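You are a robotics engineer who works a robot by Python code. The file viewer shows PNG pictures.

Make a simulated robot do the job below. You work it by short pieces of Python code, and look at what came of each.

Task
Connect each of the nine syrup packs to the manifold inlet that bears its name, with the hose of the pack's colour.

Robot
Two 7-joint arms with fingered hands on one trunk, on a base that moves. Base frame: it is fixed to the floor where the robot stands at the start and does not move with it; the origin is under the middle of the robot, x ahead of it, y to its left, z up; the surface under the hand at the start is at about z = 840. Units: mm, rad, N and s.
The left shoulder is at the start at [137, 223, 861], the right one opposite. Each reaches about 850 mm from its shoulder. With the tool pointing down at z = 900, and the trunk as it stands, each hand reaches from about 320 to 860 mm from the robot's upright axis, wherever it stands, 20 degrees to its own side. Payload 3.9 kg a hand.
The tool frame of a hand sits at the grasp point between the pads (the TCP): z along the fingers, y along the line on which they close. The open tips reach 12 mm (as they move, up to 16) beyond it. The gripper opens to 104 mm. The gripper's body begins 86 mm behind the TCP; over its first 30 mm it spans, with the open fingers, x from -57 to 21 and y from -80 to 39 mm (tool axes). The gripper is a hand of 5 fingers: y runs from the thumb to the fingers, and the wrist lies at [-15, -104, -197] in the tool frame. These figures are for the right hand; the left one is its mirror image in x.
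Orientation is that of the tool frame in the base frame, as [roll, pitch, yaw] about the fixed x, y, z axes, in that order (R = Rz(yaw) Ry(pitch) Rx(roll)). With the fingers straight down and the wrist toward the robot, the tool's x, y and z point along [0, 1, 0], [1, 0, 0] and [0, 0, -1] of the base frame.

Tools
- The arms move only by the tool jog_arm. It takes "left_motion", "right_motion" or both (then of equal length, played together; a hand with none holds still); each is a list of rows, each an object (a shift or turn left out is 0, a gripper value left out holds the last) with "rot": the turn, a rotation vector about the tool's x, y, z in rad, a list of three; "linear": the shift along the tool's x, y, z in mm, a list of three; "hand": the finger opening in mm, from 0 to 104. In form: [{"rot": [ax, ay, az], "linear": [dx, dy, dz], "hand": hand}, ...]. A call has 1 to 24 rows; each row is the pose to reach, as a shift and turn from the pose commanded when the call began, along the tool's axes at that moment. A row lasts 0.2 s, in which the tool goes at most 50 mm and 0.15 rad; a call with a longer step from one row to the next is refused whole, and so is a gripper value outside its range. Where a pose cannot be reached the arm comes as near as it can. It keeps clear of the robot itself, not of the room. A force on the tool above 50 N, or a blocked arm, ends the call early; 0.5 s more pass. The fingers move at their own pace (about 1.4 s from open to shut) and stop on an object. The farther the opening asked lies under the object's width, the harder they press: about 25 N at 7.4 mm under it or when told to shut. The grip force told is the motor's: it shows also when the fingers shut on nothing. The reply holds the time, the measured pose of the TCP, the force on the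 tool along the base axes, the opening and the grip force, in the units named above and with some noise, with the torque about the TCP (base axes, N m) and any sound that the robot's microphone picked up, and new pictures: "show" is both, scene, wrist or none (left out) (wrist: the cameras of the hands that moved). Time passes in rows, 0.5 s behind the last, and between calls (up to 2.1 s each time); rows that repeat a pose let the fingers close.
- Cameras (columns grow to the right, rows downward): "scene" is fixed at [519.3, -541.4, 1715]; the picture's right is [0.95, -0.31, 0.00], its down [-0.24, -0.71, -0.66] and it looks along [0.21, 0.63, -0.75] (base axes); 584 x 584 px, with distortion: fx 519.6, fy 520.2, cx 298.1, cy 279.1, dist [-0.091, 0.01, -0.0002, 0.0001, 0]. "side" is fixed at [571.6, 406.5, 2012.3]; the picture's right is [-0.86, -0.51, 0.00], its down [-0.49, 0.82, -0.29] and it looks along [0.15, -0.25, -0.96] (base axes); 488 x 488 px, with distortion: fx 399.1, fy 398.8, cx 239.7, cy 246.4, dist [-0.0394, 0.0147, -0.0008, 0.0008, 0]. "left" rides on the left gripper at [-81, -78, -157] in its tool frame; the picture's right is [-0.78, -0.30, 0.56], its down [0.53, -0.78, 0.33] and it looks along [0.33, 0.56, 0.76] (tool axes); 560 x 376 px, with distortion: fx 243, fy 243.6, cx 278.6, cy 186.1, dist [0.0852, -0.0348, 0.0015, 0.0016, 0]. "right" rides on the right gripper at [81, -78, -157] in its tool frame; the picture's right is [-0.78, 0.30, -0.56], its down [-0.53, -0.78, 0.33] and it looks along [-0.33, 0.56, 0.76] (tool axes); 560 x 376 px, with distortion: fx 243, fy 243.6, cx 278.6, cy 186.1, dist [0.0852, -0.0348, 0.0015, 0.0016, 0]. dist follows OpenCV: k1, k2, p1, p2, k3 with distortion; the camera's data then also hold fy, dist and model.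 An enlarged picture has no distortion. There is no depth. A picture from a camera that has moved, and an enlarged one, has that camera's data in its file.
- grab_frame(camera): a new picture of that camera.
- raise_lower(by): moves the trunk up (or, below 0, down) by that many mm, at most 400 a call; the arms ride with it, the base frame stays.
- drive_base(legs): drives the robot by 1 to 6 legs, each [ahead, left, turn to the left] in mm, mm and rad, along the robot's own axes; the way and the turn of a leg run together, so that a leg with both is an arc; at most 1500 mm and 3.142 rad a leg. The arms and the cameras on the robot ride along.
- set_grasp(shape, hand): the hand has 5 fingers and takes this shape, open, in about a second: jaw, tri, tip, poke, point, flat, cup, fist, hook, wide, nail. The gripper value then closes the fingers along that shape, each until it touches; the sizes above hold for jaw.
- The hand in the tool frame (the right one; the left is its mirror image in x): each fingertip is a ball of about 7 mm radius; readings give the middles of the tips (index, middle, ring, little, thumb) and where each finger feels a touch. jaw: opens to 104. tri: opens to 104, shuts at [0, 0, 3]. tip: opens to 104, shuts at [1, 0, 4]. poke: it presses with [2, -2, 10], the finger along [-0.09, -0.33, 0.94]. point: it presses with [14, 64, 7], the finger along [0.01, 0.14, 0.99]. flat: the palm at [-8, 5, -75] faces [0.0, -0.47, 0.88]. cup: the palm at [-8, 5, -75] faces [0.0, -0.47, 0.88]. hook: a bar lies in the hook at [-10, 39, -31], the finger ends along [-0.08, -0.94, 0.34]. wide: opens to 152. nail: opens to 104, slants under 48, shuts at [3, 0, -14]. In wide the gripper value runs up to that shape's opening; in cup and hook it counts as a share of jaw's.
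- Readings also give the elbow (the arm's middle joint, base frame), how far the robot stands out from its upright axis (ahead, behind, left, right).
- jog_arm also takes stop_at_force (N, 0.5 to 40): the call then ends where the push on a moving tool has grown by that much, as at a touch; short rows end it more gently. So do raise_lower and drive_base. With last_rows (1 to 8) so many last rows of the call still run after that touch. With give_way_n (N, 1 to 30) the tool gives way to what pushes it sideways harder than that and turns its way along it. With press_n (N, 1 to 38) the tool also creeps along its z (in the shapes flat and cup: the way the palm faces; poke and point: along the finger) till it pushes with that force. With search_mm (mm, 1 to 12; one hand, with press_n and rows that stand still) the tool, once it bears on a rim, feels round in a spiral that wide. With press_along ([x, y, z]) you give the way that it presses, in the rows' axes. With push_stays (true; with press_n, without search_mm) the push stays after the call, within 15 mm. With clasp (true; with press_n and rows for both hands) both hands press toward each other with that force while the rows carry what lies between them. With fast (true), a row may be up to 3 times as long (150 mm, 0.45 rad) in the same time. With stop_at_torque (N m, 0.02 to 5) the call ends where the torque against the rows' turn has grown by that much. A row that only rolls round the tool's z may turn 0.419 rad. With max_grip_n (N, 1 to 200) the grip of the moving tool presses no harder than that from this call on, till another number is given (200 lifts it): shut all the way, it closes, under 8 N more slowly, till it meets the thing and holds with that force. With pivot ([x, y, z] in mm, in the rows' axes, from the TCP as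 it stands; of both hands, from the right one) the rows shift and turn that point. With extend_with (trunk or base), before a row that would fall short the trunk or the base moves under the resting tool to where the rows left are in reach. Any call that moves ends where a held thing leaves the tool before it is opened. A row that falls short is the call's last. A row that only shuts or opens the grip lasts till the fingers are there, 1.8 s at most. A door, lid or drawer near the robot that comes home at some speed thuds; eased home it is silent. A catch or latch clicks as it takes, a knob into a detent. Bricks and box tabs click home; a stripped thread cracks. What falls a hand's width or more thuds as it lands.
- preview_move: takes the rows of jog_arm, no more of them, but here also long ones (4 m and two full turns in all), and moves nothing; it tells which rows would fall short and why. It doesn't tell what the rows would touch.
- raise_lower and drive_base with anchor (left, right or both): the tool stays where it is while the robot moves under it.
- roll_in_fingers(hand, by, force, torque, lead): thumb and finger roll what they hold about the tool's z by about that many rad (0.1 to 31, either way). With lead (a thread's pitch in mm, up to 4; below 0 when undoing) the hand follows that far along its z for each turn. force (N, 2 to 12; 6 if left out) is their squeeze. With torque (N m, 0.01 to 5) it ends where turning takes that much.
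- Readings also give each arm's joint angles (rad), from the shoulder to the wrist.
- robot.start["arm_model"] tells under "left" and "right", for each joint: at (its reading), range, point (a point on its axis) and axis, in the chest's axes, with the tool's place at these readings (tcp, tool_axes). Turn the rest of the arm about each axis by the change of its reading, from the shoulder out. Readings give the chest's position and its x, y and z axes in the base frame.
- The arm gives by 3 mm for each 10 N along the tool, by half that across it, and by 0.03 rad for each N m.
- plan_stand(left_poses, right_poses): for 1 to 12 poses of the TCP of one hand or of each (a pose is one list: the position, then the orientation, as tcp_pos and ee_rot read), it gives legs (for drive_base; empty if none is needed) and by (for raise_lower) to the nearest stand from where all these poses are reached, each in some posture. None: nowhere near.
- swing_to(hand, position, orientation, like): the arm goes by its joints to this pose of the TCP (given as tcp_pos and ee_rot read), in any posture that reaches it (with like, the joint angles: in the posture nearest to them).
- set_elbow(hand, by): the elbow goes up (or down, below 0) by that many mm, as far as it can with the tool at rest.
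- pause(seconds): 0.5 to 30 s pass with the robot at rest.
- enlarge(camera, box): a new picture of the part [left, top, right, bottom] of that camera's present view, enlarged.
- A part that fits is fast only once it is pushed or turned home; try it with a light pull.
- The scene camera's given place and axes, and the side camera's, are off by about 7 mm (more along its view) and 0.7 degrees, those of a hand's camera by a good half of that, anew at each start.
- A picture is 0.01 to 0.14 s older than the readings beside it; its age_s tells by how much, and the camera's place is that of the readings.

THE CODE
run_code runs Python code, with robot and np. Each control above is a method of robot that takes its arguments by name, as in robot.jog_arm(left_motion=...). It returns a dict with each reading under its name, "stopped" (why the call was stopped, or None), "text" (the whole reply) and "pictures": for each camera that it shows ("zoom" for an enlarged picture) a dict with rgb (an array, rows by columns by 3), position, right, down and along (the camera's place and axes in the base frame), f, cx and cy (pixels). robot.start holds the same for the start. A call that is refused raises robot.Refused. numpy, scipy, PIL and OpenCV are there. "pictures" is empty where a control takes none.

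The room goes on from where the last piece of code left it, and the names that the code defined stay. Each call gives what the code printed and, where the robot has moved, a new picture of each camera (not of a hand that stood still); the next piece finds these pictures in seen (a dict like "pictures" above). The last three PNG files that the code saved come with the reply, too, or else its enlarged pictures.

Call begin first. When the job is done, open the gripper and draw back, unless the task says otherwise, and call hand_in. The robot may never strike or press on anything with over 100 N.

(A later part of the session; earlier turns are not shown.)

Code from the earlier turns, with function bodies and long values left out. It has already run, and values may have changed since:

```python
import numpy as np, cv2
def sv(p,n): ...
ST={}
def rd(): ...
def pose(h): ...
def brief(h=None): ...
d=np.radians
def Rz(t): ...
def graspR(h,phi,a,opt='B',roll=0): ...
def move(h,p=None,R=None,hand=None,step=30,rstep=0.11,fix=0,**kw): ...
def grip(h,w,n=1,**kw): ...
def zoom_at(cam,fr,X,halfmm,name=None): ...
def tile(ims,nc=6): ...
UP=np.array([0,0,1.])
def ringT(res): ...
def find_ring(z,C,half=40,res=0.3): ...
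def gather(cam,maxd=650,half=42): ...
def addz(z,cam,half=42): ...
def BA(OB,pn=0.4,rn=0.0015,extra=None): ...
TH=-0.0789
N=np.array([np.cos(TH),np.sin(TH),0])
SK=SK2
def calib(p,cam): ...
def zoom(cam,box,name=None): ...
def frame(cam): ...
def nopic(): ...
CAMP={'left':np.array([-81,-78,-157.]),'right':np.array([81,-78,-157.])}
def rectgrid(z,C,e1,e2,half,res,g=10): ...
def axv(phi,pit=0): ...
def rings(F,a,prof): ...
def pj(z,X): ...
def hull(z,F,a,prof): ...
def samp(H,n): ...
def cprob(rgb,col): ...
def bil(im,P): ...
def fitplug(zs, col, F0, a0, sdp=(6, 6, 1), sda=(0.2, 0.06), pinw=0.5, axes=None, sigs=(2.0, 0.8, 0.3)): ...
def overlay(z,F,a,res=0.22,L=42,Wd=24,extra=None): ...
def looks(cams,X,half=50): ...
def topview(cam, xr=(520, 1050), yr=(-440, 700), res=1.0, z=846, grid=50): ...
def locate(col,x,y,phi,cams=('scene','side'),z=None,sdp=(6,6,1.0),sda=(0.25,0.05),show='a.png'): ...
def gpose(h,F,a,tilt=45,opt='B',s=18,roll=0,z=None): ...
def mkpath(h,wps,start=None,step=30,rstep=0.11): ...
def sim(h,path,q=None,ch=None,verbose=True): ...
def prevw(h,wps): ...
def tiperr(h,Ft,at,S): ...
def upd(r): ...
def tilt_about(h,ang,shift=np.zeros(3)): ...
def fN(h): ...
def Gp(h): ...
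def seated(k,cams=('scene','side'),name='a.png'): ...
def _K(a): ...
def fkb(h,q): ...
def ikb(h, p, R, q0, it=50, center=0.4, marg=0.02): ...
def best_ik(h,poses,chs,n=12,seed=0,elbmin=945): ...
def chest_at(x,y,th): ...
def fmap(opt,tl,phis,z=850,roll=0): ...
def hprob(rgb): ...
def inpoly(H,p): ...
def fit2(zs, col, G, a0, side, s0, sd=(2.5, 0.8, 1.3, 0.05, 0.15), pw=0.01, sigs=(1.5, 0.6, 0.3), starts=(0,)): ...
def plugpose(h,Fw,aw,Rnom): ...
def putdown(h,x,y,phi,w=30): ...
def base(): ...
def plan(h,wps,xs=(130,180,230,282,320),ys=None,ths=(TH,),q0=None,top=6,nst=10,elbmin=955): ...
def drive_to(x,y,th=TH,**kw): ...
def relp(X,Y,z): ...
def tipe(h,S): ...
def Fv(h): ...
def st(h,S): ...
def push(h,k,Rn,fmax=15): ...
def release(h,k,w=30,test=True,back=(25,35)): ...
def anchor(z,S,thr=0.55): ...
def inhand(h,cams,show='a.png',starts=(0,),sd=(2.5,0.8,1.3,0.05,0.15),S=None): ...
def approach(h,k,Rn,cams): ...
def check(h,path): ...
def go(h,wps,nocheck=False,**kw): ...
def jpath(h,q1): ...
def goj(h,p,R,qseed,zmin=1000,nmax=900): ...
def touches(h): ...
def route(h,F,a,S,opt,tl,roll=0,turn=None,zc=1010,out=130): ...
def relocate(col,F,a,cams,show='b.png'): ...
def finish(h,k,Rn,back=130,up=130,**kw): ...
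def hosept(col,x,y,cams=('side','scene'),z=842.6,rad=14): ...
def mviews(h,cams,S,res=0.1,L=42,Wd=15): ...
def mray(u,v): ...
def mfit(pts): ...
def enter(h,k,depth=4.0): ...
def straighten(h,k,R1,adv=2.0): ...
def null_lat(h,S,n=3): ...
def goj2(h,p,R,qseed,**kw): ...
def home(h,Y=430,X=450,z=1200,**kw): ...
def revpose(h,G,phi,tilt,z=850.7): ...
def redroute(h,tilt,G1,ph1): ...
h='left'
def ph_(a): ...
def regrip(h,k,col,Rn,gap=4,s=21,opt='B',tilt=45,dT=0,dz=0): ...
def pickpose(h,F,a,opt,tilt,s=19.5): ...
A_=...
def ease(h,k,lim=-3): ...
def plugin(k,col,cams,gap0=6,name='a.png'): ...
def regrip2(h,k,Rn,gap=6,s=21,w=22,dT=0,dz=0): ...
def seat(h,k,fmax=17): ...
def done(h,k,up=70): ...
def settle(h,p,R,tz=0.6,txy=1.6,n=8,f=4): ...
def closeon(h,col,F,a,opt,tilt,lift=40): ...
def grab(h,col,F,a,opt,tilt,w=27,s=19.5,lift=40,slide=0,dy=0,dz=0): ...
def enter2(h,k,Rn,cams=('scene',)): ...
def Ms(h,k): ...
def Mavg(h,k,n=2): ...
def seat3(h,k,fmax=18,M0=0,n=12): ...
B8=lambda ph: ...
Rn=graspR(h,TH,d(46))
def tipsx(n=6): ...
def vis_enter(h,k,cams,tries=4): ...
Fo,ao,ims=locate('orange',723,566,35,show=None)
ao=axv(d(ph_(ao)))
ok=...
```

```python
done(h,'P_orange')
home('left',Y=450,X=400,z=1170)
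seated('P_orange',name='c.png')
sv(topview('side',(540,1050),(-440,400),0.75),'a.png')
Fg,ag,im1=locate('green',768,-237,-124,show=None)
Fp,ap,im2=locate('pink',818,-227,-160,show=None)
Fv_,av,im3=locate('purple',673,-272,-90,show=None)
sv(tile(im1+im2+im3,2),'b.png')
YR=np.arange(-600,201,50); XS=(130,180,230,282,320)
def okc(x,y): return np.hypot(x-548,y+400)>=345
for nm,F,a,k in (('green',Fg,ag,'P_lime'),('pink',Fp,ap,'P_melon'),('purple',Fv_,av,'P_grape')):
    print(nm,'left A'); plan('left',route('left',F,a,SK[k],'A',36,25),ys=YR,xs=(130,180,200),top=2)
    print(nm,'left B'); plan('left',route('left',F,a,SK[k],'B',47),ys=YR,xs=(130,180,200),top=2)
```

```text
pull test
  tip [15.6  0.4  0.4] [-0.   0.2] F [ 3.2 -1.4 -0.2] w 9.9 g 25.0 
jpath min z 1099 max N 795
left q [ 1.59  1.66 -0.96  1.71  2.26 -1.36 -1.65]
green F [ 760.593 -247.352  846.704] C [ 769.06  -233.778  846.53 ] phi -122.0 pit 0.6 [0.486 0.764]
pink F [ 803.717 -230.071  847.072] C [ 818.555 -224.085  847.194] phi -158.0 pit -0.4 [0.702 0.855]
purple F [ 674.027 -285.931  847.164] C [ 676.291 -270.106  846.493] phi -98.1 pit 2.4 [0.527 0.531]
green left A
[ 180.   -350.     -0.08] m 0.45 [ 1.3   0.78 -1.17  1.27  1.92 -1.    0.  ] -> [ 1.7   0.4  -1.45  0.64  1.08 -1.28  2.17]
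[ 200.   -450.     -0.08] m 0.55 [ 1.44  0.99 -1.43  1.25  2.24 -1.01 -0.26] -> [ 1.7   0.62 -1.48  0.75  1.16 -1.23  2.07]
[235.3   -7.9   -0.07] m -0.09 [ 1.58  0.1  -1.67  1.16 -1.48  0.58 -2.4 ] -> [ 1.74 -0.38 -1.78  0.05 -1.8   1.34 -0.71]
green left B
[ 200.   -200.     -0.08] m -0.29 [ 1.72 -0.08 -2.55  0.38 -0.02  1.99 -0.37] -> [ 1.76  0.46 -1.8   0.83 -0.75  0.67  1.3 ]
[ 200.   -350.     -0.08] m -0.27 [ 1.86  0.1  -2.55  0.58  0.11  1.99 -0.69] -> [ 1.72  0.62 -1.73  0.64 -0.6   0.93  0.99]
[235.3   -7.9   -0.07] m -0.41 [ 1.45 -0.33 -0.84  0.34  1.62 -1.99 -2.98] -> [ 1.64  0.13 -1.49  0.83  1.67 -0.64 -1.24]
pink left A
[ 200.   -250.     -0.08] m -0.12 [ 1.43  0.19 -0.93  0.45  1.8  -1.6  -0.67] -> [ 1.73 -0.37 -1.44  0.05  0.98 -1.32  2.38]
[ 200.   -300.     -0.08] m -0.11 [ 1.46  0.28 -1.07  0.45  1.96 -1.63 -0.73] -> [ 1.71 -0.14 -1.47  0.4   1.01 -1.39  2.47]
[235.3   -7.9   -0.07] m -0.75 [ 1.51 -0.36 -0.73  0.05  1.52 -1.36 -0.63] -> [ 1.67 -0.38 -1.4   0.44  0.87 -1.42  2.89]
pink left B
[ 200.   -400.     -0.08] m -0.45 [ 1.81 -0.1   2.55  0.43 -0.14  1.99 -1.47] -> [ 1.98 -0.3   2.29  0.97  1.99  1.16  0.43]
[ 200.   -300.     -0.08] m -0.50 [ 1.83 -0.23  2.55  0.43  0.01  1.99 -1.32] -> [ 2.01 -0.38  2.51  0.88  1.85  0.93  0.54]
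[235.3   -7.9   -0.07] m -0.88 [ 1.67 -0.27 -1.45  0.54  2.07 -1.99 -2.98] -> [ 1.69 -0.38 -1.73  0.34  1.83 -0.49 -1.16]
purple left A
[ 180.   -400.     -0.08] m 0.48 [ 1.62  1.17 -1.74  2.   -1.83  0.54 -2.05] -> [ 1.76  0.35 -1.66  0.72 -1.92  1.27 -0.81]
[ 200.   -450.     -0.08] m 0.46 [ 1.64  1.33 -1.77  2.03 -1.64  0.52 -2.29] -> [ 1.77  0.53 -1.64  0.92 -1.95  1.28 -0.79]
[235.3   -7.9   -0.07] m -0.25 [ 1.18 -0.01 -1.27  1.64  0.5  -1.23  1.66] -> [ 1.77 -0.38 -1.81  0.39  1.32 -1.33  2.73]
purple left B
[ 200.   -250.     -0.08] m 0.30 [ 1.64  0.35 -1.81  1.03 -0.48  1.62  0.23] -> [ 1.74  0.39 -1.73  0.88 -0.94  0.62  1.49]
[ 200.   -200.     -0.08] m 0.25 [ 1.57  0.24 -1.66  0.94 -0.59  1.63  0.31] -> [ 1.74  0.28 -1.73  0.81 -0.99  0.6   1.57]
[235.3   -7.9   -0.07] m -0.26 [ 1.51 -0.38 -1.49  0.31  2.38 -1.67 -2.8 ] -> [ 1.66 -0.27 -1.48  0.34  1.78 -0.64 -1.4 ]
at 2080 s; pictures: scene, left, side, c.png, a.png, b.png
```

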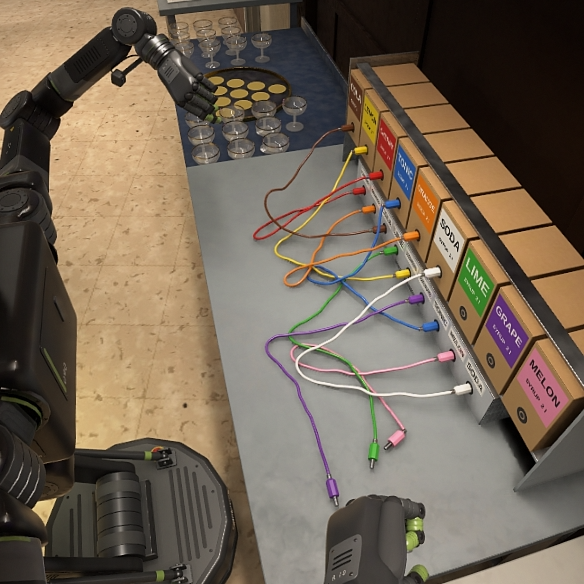

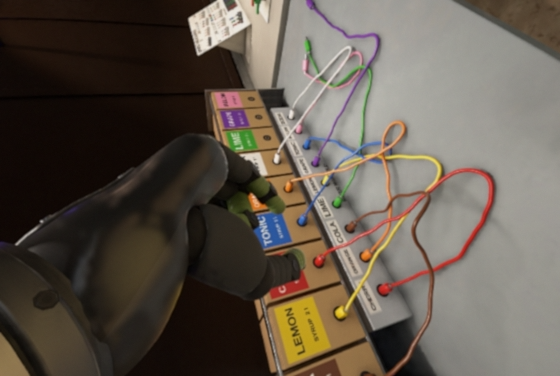

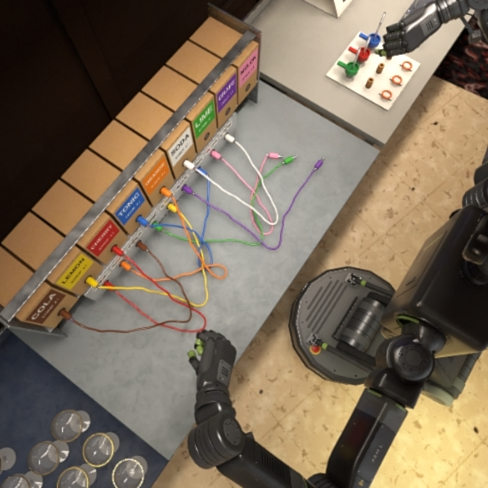

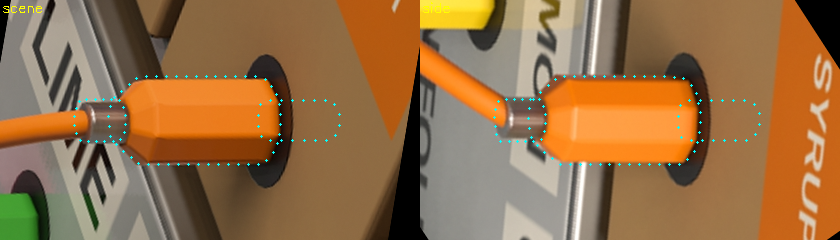

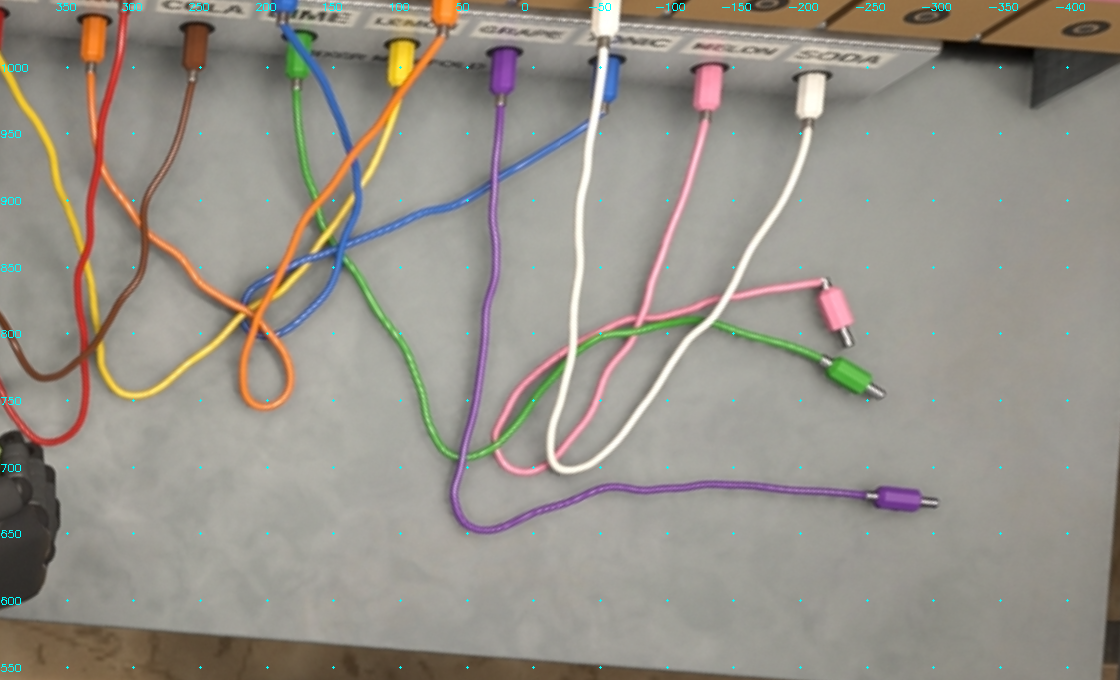

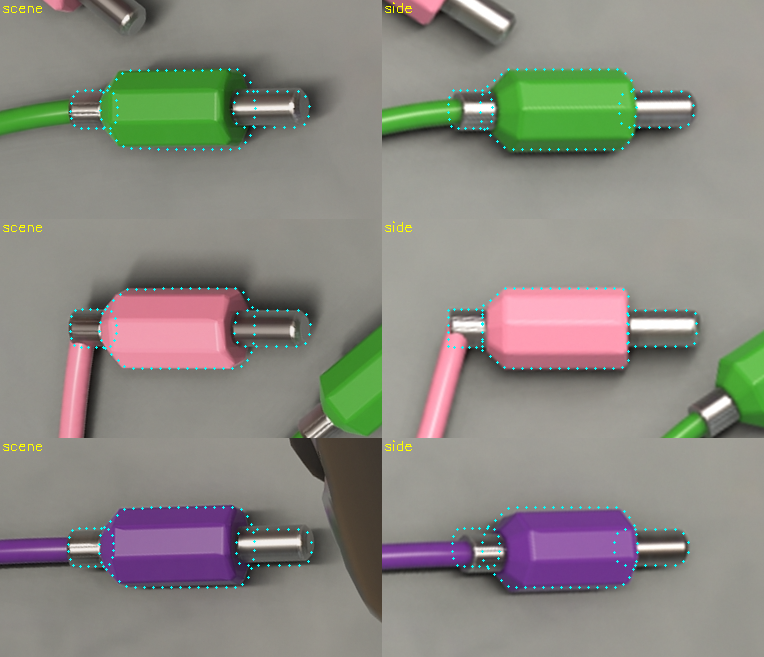

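```python
def turnroute(h,G0,ph0,G1,ph1,tilt):
    G0=np.r_[G0[:2],848.]; G1=np.r_[G1[:2],848.]
    p0,R0=revpose(h,G0,ph0,tilt); w=[(p0+UP*60,R0),(p0,R0),(p0+UP*22,R0)]
    for t in (0.33,0.66,1.0):
        p,R=revpose(h,G0+(G1-G0)*t,ph0+(ph1-ph0)*t,tilt); w.append((p+UP*22,R))
    w.append((p,R)); return w
Gp=Fp-ap*17
YR=np.arange(-550,-199,50)
print('turn'); plan('left',turnroute('left',Gp,202,np.array([845,-290]),300,25),ys=YR,xs=(160,200),top=4)
a1=axv(d(-60)); F1=np.array([845,-290,848.])+17*a1
print('pink B'); plan('left',route('left',F1,a1,SK['P_melon'],'B',47),ys=YR,xs=(160,200),top=4)
print('green A'); plan('left',route('left',Fg,ag,SK['P_lime'],'A',36,25),ys=YR,xs=(160,200),top=4)
print('purple B'); plan('left',route('left',Fv_,axv(d(-94)),SK['P_grape'],'B',47),ys=YR,xs=(160,200),top=4)
brief('right')
```

```text
turn
[ 160.   -550.     -0.08] m 0.41 [ 1.24  0.94 -0.97  1.23  1.58 -1.04 -1.13] -> [ 1.38  0.33 -1.26  0.83  0.48 -1.56  0.92]
[ 200.   -450.     -0.08] m 0.33 [ 1.66  0.99 -1.68  1.57  1.6  -0.71 -0.68] -> [ 1.55  0.24 -1.69  0.97  0.84 -1.64  1.24]
[ 160.   -500.     -0.08] m 0.33 [ 1.03  0.74 -0.54  1.32  1.22 -1.24 -1.03] -> [ 1.28  0.15 -0.89  0.74  0.11 -1.63  0.82]
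[ 200.   -350.     -0.08] m 0.29 [ 1.37  0.77 -1.25  1.6   1.21 -0.95 -0.42] -> [ 1.46 -0.09 -1.47  0.61  0.63 -1.68  1.14]
[235.3   -7.9   -0.07] m -0.63 [ 1.57 -0.13 -1.53  1.04  1.01 -0.95  0.06] -> [ 1.57 -0.38 -1.61  0.58  0.9  -1.67  1.63]
pink B
[ 200.   -350.     -0.08] m 0.12 [ 1.53  0.33 -1.52  0.47 -0.64  1.56  0.4 ] -> [ 1.72  0.42 -1.66  0.94 -1.07  0.62  1.58]
[ 200.   -300.     -0.08] m 0.09 [ 1.57  0.23 -1.72  0.45 -0.45  1.48  0.4 ] -> [ 1.75  0.3  -1.74  0.88 -1.04  0.57  1.64]
[ 200.   -200.     -0.08] m -0.05 [ 1.43 -0.09 -0.44  0.24 -1.74  1.58  0.51] -> [ 1.52 -0.04 -1.01  0.59 -1.81  0.81  1.72]
[ 200.   -400.     -0.08] m -0.01 [ 1.41  0.34 -0.91  0.41  1.94 -1.75 -2.73] -> [ 1.47  0.48 -1.1   0.97  1.64 -0.88 -1.56]
[235.3   -7.9   -0.07] m -0.26 [ 1.51 -0.38 -1.4   0.05 -0.77  1.28  0.57] -> [ 1.69 -0.38 -1.78  0.36 -1.26  0.49  1.98]
green A
[ 200.   -450.     -0.08] m 0.53 [ 1.36  0.98 -1.31  1.25  2.17 -1.05 -0.23] -> [ 1.69  0.62 -1.44  0.75  1.13 -1.24  2.06]
[ 200.   -500.     -0.08] m 0.54 [ 1.25  0.99 -1.1   1.15  2.11 -1.2  -0.31] -> [ 1.66  0.63 -1.32  0.62  1.09 -1.22  1.9 ]
[ 200.   -350.     -0.08] m 0.38 [ 1.2   0.81 -1.04  1.38  1.82 -1.04  0.08] -> [ 1.66  0.5  -1.39  0.85  1.02 -1.35  2.26]
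[ 200.   -400.     -0.08] m 0.33 [ 1.02  0.78 -0.68  1.33  1.69 -1.25 -0.  ] -> [ 1.6   0.55 -1.22  0.82  0.93 -1.36  2.14]
[235.3   -7.9   -0.07] m -0.09 [ 1.36  0.08 -1.29  1.16 -1.81  0.82 -2.43] -> [ 1.74 -0.38 -1.76  0.05 -1.83  1.34 -0.71]
purple B
[ 200.   -200.     -0.08] m 0.37 [ 1.47  0.29 -1.47  1.03 -0.75  1.6   0.45] -> [ 1.71  0.28 -1.67  0.81 -1.06  0.62  1.59]
[ 200.   -250.     -0.08] m 0.35 [ 1.64  0.41 -1.8   1.12 -0.48  1.53  0.28] -> [ 1.73  0.39 -1.71  0.88 -0.96  0.62  1.5 ]
[ 200.   -300.     -0.08] m 0.33 [ 1.65  0.52 -1.82  1.16 -0.49  1.58  0.24] -> [ 1.72  0.49 -1.69  0.9  -0.91  0.67  1.41]
[ 200.   -350.     -0.08] m 0.27 [ 1.65  0.62 -1.81  1.18 -0.52  1.65  0.2 ] -> [ 1.72  0.57 -1.67  0.89 -0.85  0.73  1.3 ]
[235.3   -7.9   -0.07] m -0.24 [ 1.51 -0.28 -1.55  0.51 -0.69  1.53  0.44] -> [ 1.71 -0.27 -1.77  0.34 -1.04  0.6   1.71]
right p [660.2, -462.2, 1201.0] rot [3.138, 0.779, 3.084] F [0.3, -0.1, 0.3] w 30.1 g 0.0 q [1.705, 1.431, -0.974, 1.567, 2.138, -1.424, -1.548] elb [290.3, -557.7, 1162.3]
at 2080 s; pictures: none, as the robot has not moved
```

```python
drive_to(192,-425)
b=base(); one=dict(xs=(b[0],),ys=(b[1],),ths=(b[2],),top=1)
Fg[2]=847.6; ag=axv(d(-122))
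_,q0=plan(h,route(h,Fg,ag,SK['P_lime'],'A',37,25),nst=30,**one)
pg,Rg=pickpose(h,Fg,ag,'A',37,19.5)
print(pg+Rg@CAMP[h],pg+Rg@np.array([15,-104,-197]))
goj2(h,pg+UP*220-N*30,Rg,np.array([1.36,0.98,-1.31,1.25,2.17,-1.05,-0.23]))
grip(h,24)
go(h,[(pg+UP*45,Rg)],stop_at_force=5,fix=1)
F2,a2=relocate('green',Fg,ag,('left','scene','side')); brief(h)
```

```text
base [ 196.2   -422.      -0.073] None
[ 196.2  -422.     -0.07] m 0.53 [ 1.42  0.93 -1.4   1.26  2.2  -0.99 -0.2 ] -> [ 1.7   0.58 -1.49  0.77  1.13 -1.24  2.14]
[ 721.684 -162.427 1027.628] [ 753.019  -63.216 1001.799]
jpath min z 1073 max N 758
left q [ 1.57  1.   -1.23  1.39  2.1  -1.22  0.08]
green moved [-0.5 -1.  -2.5] C [ 768.6 -234.8  845.1] phi -122.2 pit 2.5 [ 0.3  -0.11  0.17]
left p [772.8, -227.8, 898.6] rot [-3.14, 0.649, 1.015] F [-0.5, -0.2, 0.3] w 23.4 g 0.1 q [1.243, 0.895, -1.234, 1.204, 2.114, -1.016, -0.234] elb [464.7, 22.5, 1069.1]
at 2097 s; pictures: scene, right, left, side, b.png
```

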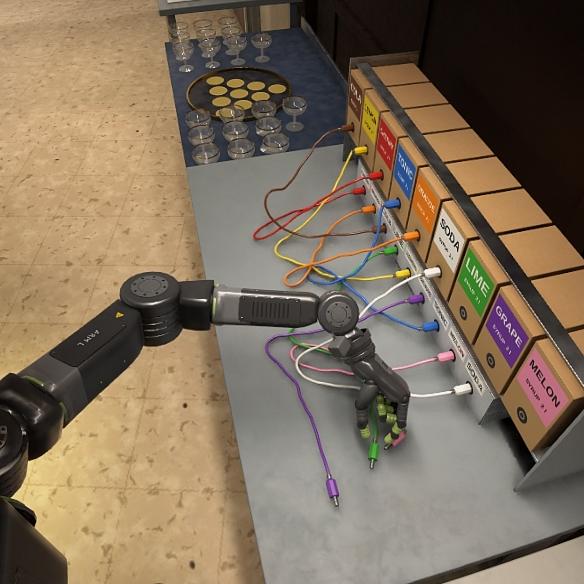

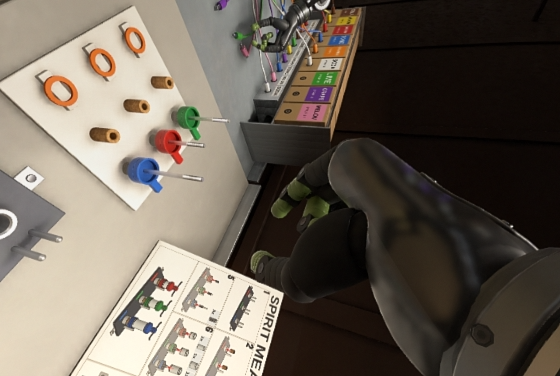

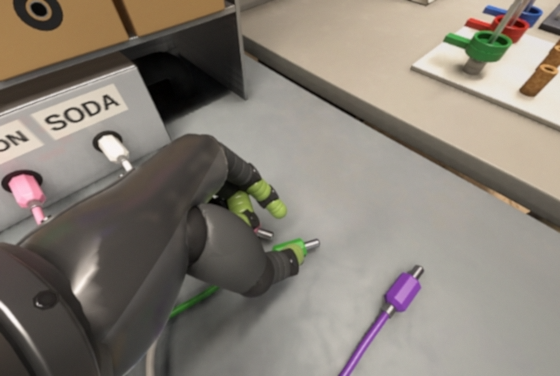

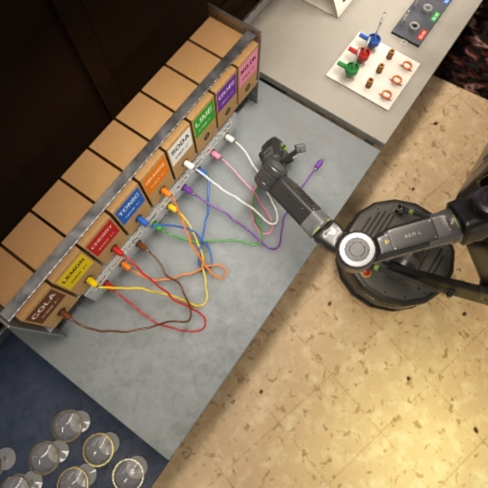

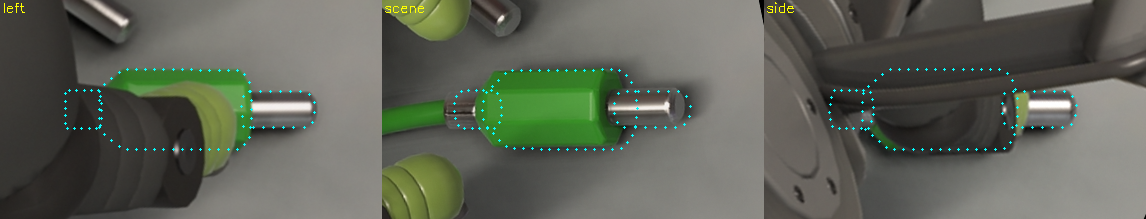

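```python
ok=grab(h,'green',Fg,ag,'A',37,w=23,s=18,lift=35,slide=10,dy=-1.5,dz=-0.6)
if ok: ims=inhand(h,('left','scene','side')); tipsx(3)
```

```text
at grasp [-0.7  0.9 -0.2] [0.2, -0.4, -0.5] []
closed w 11.8 g 25.0 F [0.3, -0.7, 0.4] [[-1.7, 8.0, 4.3], [-0.4, -8.9, 1.5]]
lifted w 11.8 g 24.8 F [-0.6, -1.1, -0.5] [[-0.8, 7.8, 4.3], [-0.7, -9.2, 1.5]]
inhand s 18.5 off [ 1.2 -0.5  1.6] tilt 36.8 yaw -2.4 tip [-25.5  -1.9  25.2] [ 0.24  0.04 -0.05]
[[ -0.3  -0.3  -0.3]
 [ -0.3  -0.3  -0.3]
 [ 12.1  12.1  12.1]
 [-13.6 -13.6 -13.6]
 [ 11.8  11.8  11.8]
 [ 24.4  25.4  25.3]]
at 2108 s; pictures: scene, left, side, a.png
```

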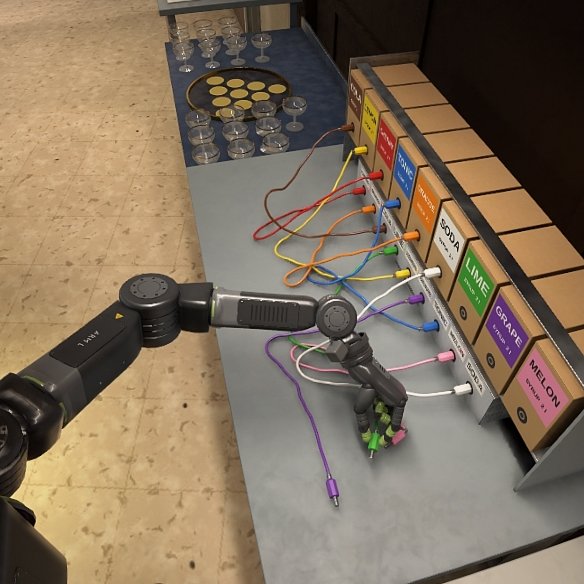

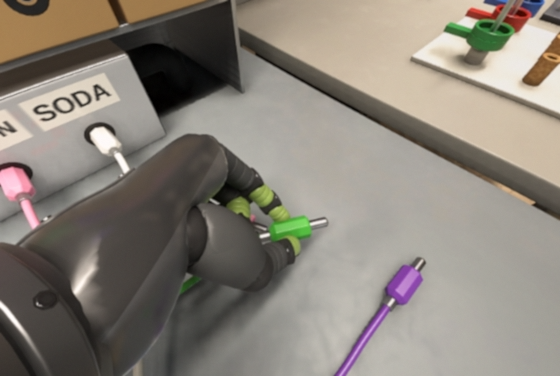

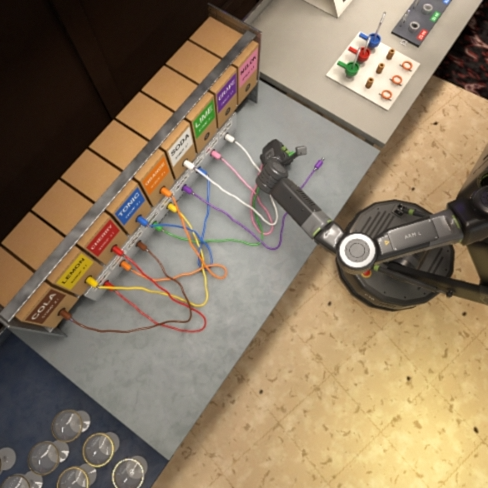

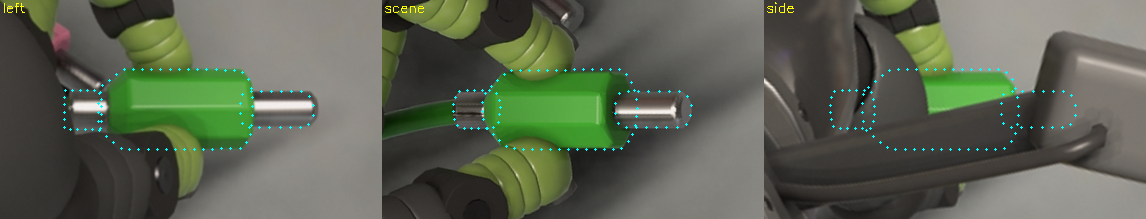

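```python
go(h,[((780,-305,885),A_(-100,0,37))],stop_at_force=3)
print(Fv(h))
go(h,[((820,-260,945),A_(-65,10,37)),((855,-180,990),A_(-30,20,36)),((865,-110,1000),A_(-4.5,25,35))],stop_at_force=3)
ims=inhand(h,('left','scene','side'),starts=(-0.35,-0.2,0,0.2,0.35),sd=(3,1.5,2,0.08,0.4))
brief(h)
```

```text
[-1.136  0.412  0.3  ]
inhand s 18.7 off [0.8 0.1 1.2] tilt 34.4 yaw -1.7 tip [-27.   -0.9  23.8] [-0.12  0.23  0.14]
left p [865.7, -108.4, 998.5] rot [-2.625, 0.55, -2.933] F [0.3, 0.0, 0.7] w 11.4 g 25.1 q [1.616, 0.899, -1.443, 1.419, 1.054, -1.398, 2.424] elb [476.3, 22.1, 1146.3]
at 2124 s; pictures: scene, left, side, a.png
```

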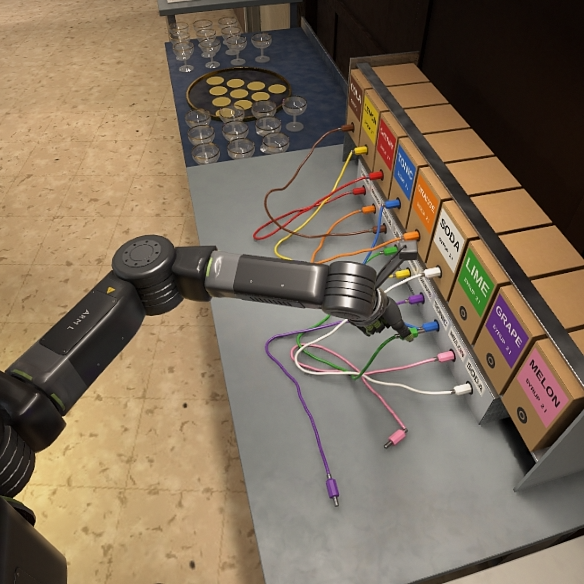

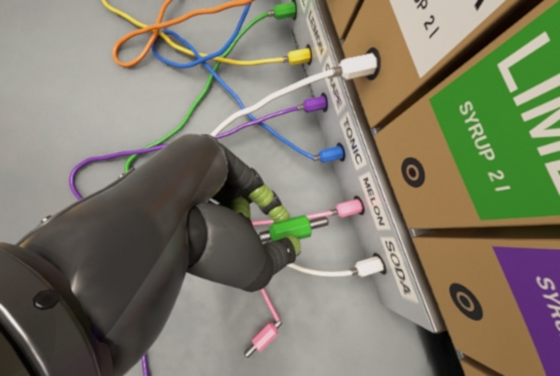

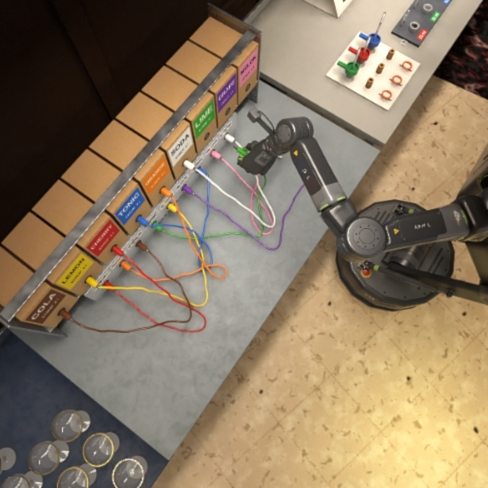

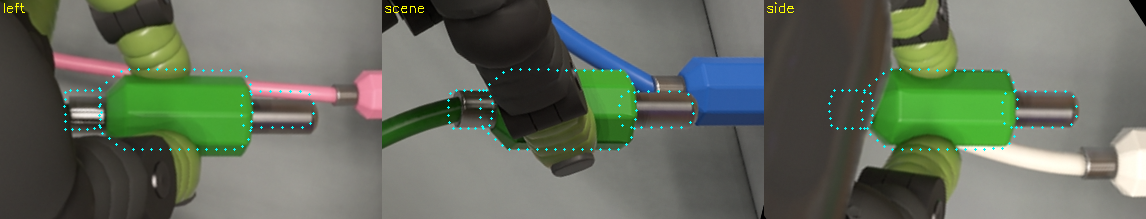

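```python
Rn=graspR(h,TH,d(34),'A',d(25))
ims=approach(h,'P_lime',Rn,('left','scene','side'))
```

```text
anchor [('left', 1.2), ('scene', 0.2), ('side', 0.3)]
inhand s 18.5 off [ 0.9 -0.9  1.3] tilt 34.5 yaw -1.8 tip [-26.7  -1.9  23.7] [0.24 0.27 0.23]
anchor [('left', 2.0), ('scene', 0.3), ('side', 0.2)]
inhand s 19.2 off [ 0.6 -0.   1. ] tilt 31.7 yaw -0.8 tip [-28.5  -0.5  22.4] [0.29 0.22 0.12]
  tip [-6.2  2.9  1.8] [2.  2.4] F [-0.1 -0.3 -0.2] w 11.5 g 24.5
at 2131 s; pictures: scene, left, side, a.png
```

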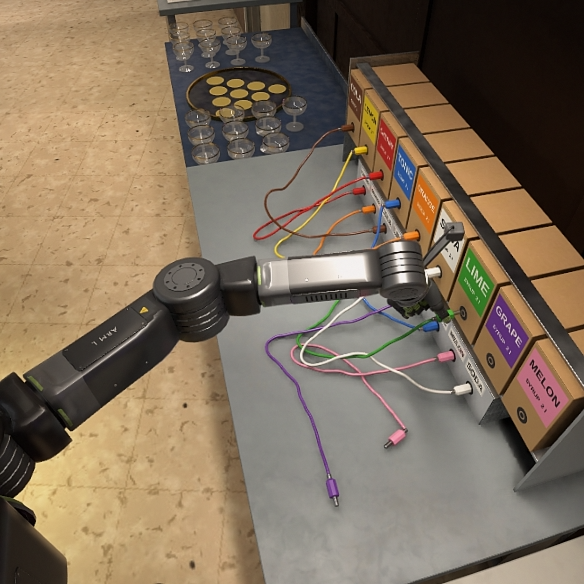

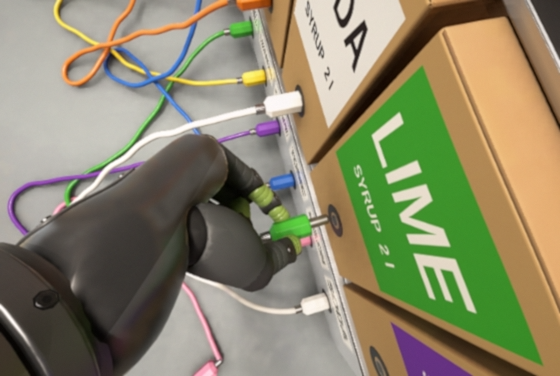

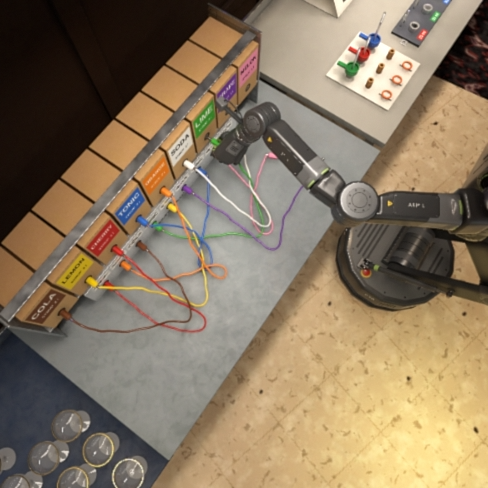

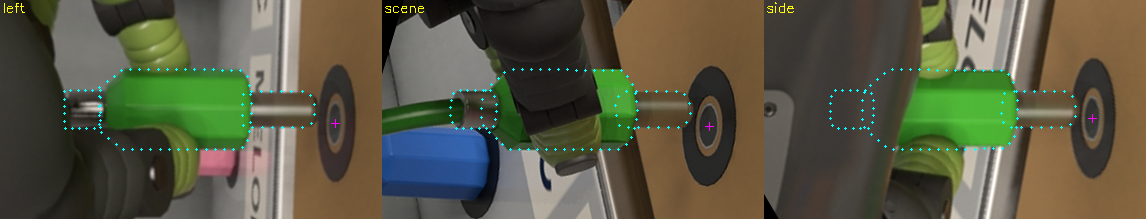

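```python
S=SK['P_lime']
move(h,*plugpose(h,S-N*20,N,Rn),stop_at_force=4); rd()
ok=vis_enter(h,'P_lime',('left','scene','side'),tries=2)
if ok: ok=seat3(h,'P_lime',fmax=16,n=8)
```

```text
anchor [('left', 1.3), ('scene', 0.2), ('side', 0.2)]
inhand s 18.3 off [0.4 0.3 0.9] tilt 27.4 yaw -2.8 tip [-29.1  -1.3  19.7] [0.29 0.24 0.14]
  tip [-4.7  0.3  2.6] [0.3 4.4] F [ 0.3  0.1 -0.3] w 11.4 g 25.5 
anchor [('left', 1.2), ('scene', 0.2), ('side', 0.2)]
inhand s 18.0 off [0.9 0.1 1.8] tilt 27.0 yaw -3.2 tip [-28.5  -1.8  20.3] [0.29 0.24 0.13]
  tip [-3.5 -0.4  0.4] [0.1 4.9] F [ 0.1 -0.1 -0.5] w 11.4 g 24.7 
STOP stopped in row 9 (left hand): the force on the tool changed by as much as was asked; the commanded pose now lies on the row's line, as far along as the tool got
  tip [ 5.5  0.  -1.7] [-0.   4.9] F [-3.3  0.3 -0.3] w 11.4 g 25.1 
  M [-13. -17.]  tip [ 6.  -0.  -0.8] [0.  4.8] F [-6.7 -0.6 -0.9] w 11.4 g 24.5 
  M [-16. -10.]  tip [6.6 1.  0.4] [-0.   4.9] F [-8.3 -0.7 -1.3] w 11.4 g 25.3 
  M [-11.   8.]  tip [ 9.  1. -1.] [-0.   4.8] F [-11.   -1.3   0.4] w 11.5 g 25.1 
  M [63. 34.]  tip [ 9.6  1.1 -0.8] [0.  4.6] F [-11.7  -0.8  -0.3] w 11.4 g 25.1 
  M [31. 58.]  tip [11.1 -0.9  1.8] [-0.3  4.8] F [-12.2   1.1   0.1] w 11.4 g 25.1 
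  M [-10. -22.]  tip [11.5 -1.   1.9] [-0.3  4.8] F [-13.7   0.8  -1. ] w 11.4 g 25.3 
  M [-26. -13.]  tip [14.4 -1.1  1.1] [-0.4  4.9] F [-10.7   1.2   0.2] w 11.4 g 25.3 
  M [  5. -23.]  tip [16.  -0.8  1. ] [-0.4  4.9] F [-10.2  -0.2   0.8] w 11.4 g 24.8 snap
snap True
at 2155 s; pictures: scene, left, side, a.png
```

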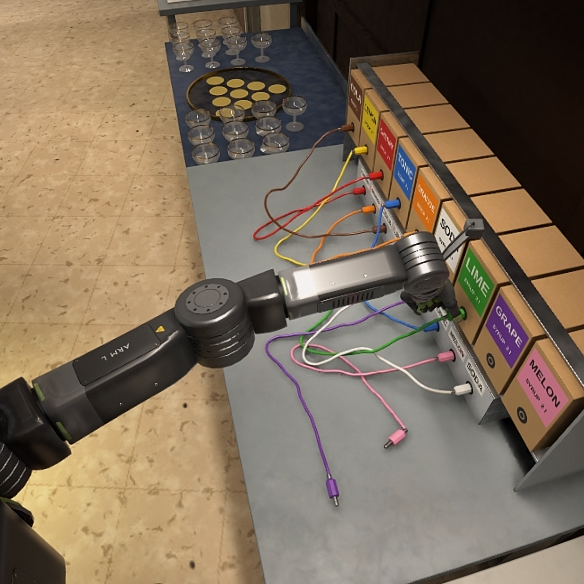

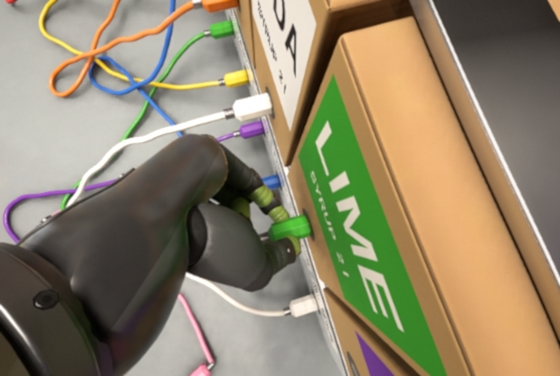

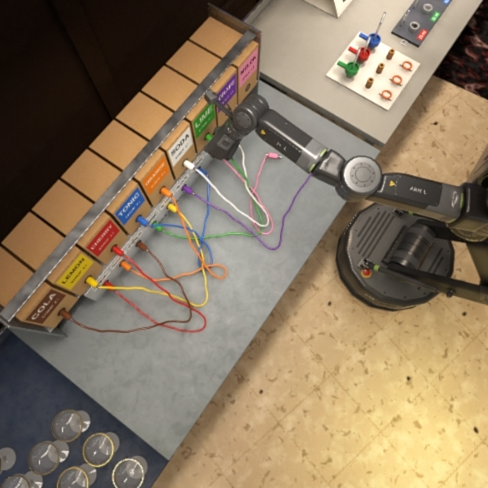

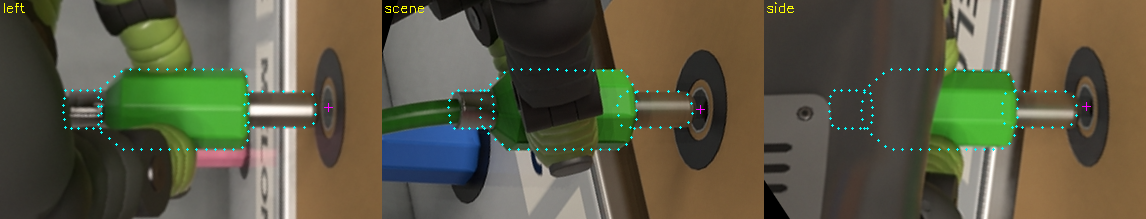

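```python
p,R=pose(h); move(h,p+N*1.8,R,step=1,stop_at_force=6); rd(); st(h,S)
done(h,'P_lime')
home('left',Y=400,X=400,z=1170)
seated('P_lime',name='c.png')
sv(topview('scene',(540,1020),(-440,200),0.6),'a.png')
Fp,ap,im2=locate('pink',818,-225,-158,show=None)
Fv_,av,im3=locate('purple',675,-270,-95,show=None)
sv(tile(im2+im3,2),'b.png')
b=base(); one=dict(xs=(b[0],),ys=(b[1],),ths=(b[2],),top=1)
Gp=Fp-ap*17
for G1,ph1 in (((790,-290),305),((790,-290),315),((800,-300),320)):
    plan('left',turnroute('left',Gp,ph_(ap)%360,np.array(G1),ph1,25),nst=20,**one)
    a1=axv(d(ph1)); F1=np.r_[G1,848.]+17*a1
    plan('left',route('left',F1,a1,SK['P_melon'],'B',47),nst=20,**one)
```

```text
tip [15.   0.6  0.9] [-0.2  4.8] F [-13.8   0.4   0.9] w 11.4 g 24.9 
pull test
  tip [13.5 -1.4  0.8] [-0.4  5.2] F [4.8 2.3 2. ] w 11.3 g 24.1 
jpath min z 1094 max N 802
left q [ 1.61  1.35 -1.06  1.7   1.7  -1.48  0.38]
jpath min z 1104 max N 670
left q [ 1.54  1.65 -0.92  1.85  2.23 -1.26 -1.53]
pink F [ 805.36  -228.006  847.139] C [ 820.48  -222.776  847.24 ] phi -160.9 pit -0.4 [0.712 0.839]
purple F [ 674.073 -285.867  846.988] C [ 676.319 -270.033  846.496] phi -98.1 pit 1.8 [0.53  0.539]
[ 196.2  -422.     -0.07] m 0.17 [ 1.48  0.91 -1.41  1.54  1.51 -0.84 -0.72] -> [ 1.59  0.23 -1.76  1.16  0.95 -1.77  1.47]
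[ 196.2  -422.     -0.07] m 0.60 [ 1.56  0.73 -1.64  1.06 -0.55  1.31  0.5 ] -> [ 1.69  0.53 -1.62  0.93 -0.98  0.7   1.41]
[ 196.2  -422.     -0.07] m 0.14 [ 1.48  0.91 -1.41  1.54  1.51 -0.84 -0.72] -> [ 1.61  0.16 -1.82  1.01  1.07 -1.8   1.55]
[ 196.2  -422.     -0.07] m 0.60 [ 1.35  0.81 -1.28  1.25 -0.84  1.18  0.78] -> [ 1.61  0.53 -1.42  0.93 -1.17  0.77  1.47]
[ 196.2  -422.     -0.07] m 0.13 [ 1.48  0.91 -1.41  1.54  1.51 -0.84 -0.72] -> [ 1.58  0.07 -1.8   0.81  1.07 -1.82  1.53]
[ 196.2  -422.     -0.07] m 0.65 [ 1.28  0.79 -1.17  1.29 -0.96  1.13  0.91] -> [ 1.57  0.52 -1.32  0.93 -1.26  0.81  1.49]
at 2179 s; pictures: scene, left, side, c.png, a.png, b.png
```

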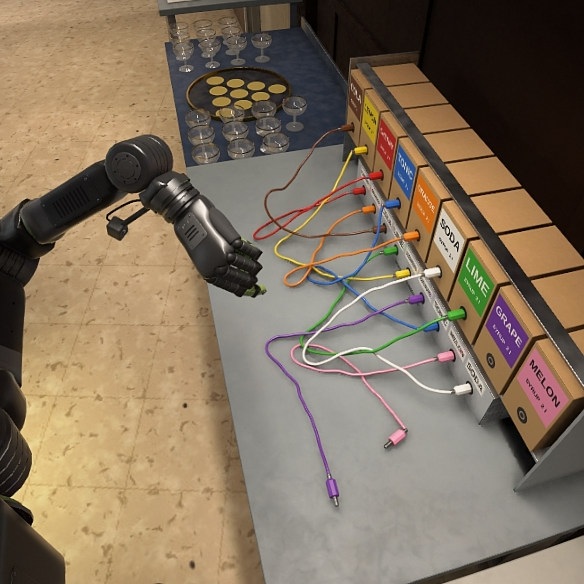

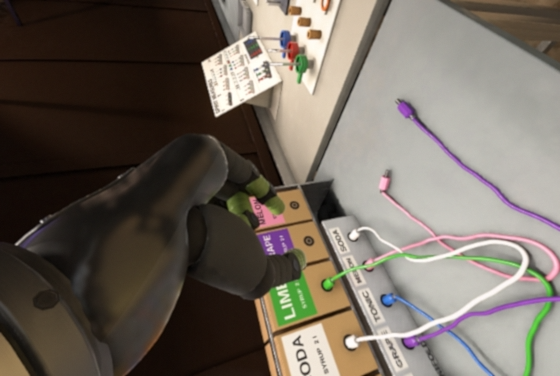

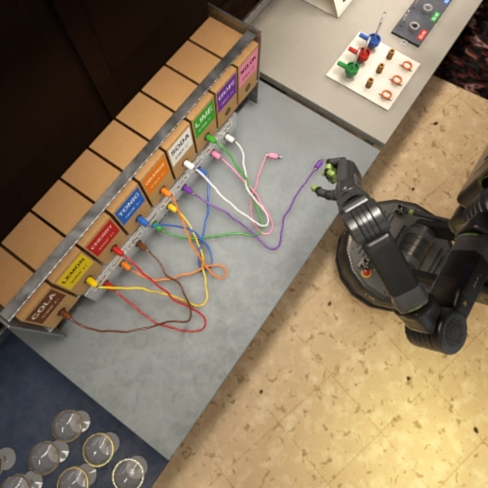

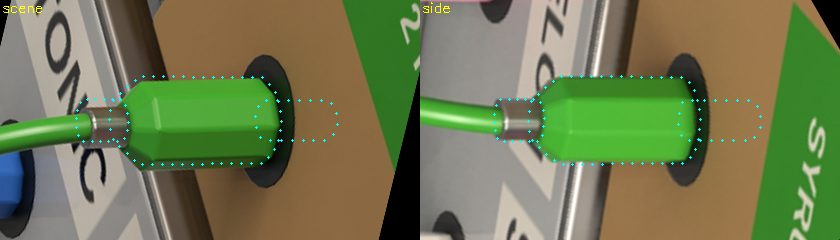

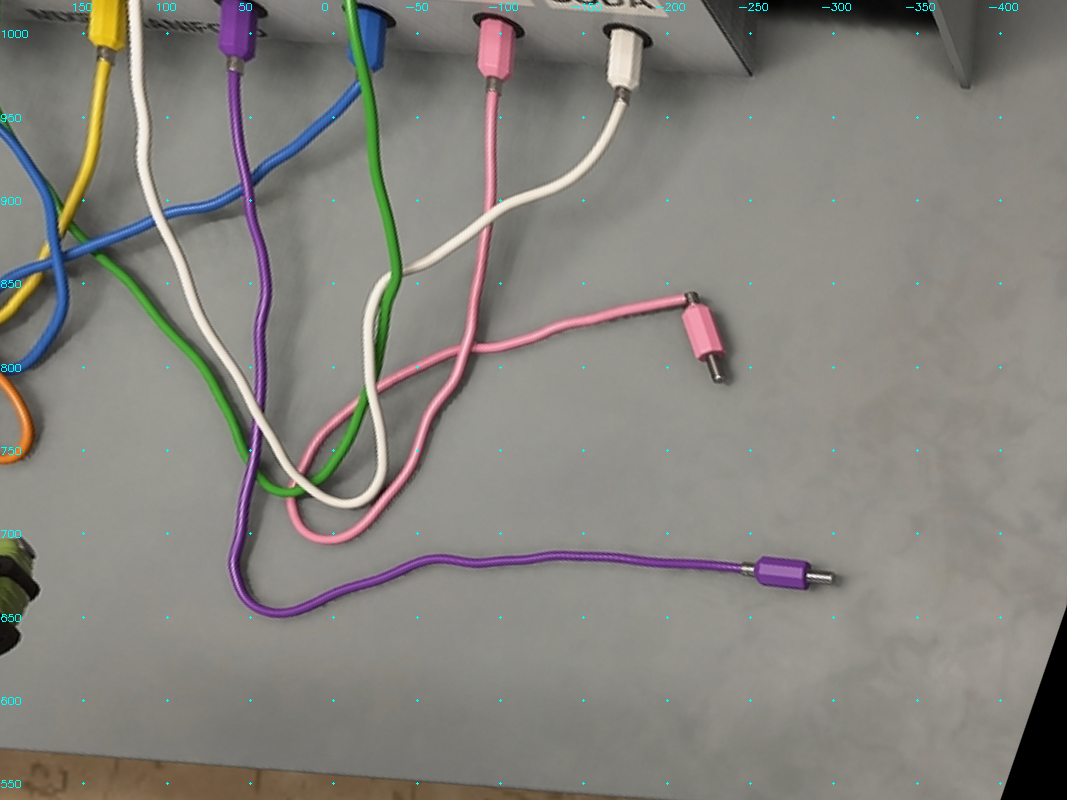

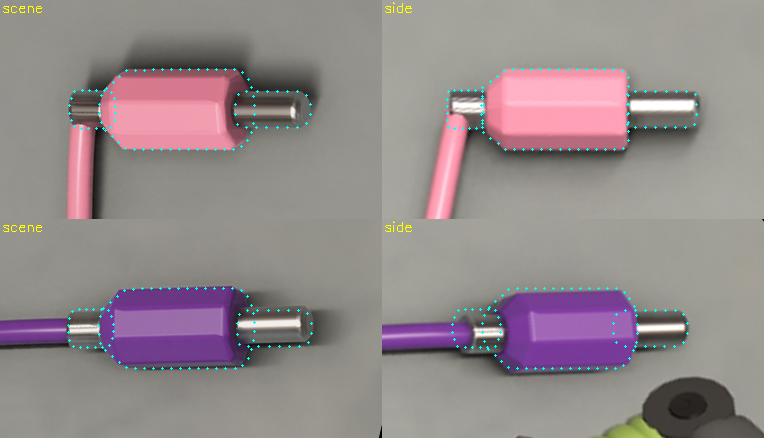

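```python
ph0=ph_(ap)%360; Gp=Fp-ap*16
w=turnroute(h,Gp,ph0,np.array([800,-305]),300,25)
p0,R0=w[1]; p0=p0-UP*0.6
go(h,[(p0+UP*200-N*30,R0)]); grip(h,25)
go(h,[(p0+UP*28,R0)],stop_at_force=5,fix=2)
r=move(h,p0+UP*2.5,R0,step=5,stop_at_force=4)
assert not r['stopped']
print(settle(h,p0,R0).round(1),ST[h+'_wrist_force'],touches(h))
grip(h,0,3); print(ST[h+'_gripper_width'],ST[h+'_grasp_force'],touches(h))
assert ST[h+'_gripper_width']>6
go(h,w[2:6],stop_at_force=4)
p1,R1=w[6]; move(h,p1+UP*1,R1,step=4,stop_at_force=2.5); grip(h,25)
p,R=pose(h); move(h,p+UP*70,R,step=10)
Fp,ap,ims=locate('pink',800,-305,-60,cams=('scene','side','left')); brief(h)
```

```text
[-0.2 -0.9 -0.1] [0.5, -0.1, 0.9] []
11.0 24.7 [[-1.3, 9.6, 3.7], [-1.1, -8.2, 2.7]]
pink F [ 805.11  -319.311  847.153] C [ 800.776 -303.914  846.768] phi -74.3 pit 1.4 [0.041 0.659 0.401]
left p [801.9, -306.5, 922.7] rot [3.135, -0.437, 2.099] F [0.5, -0.7, -0.3] w 25.2 g 0.0 q [1.363, 0.192, -1.23, 1.143, 0.454, -1.963, 1.124] elb [556.3, -184.6, 1072.2]
at 2207 s; pictures: scene, left, side, a.png
```

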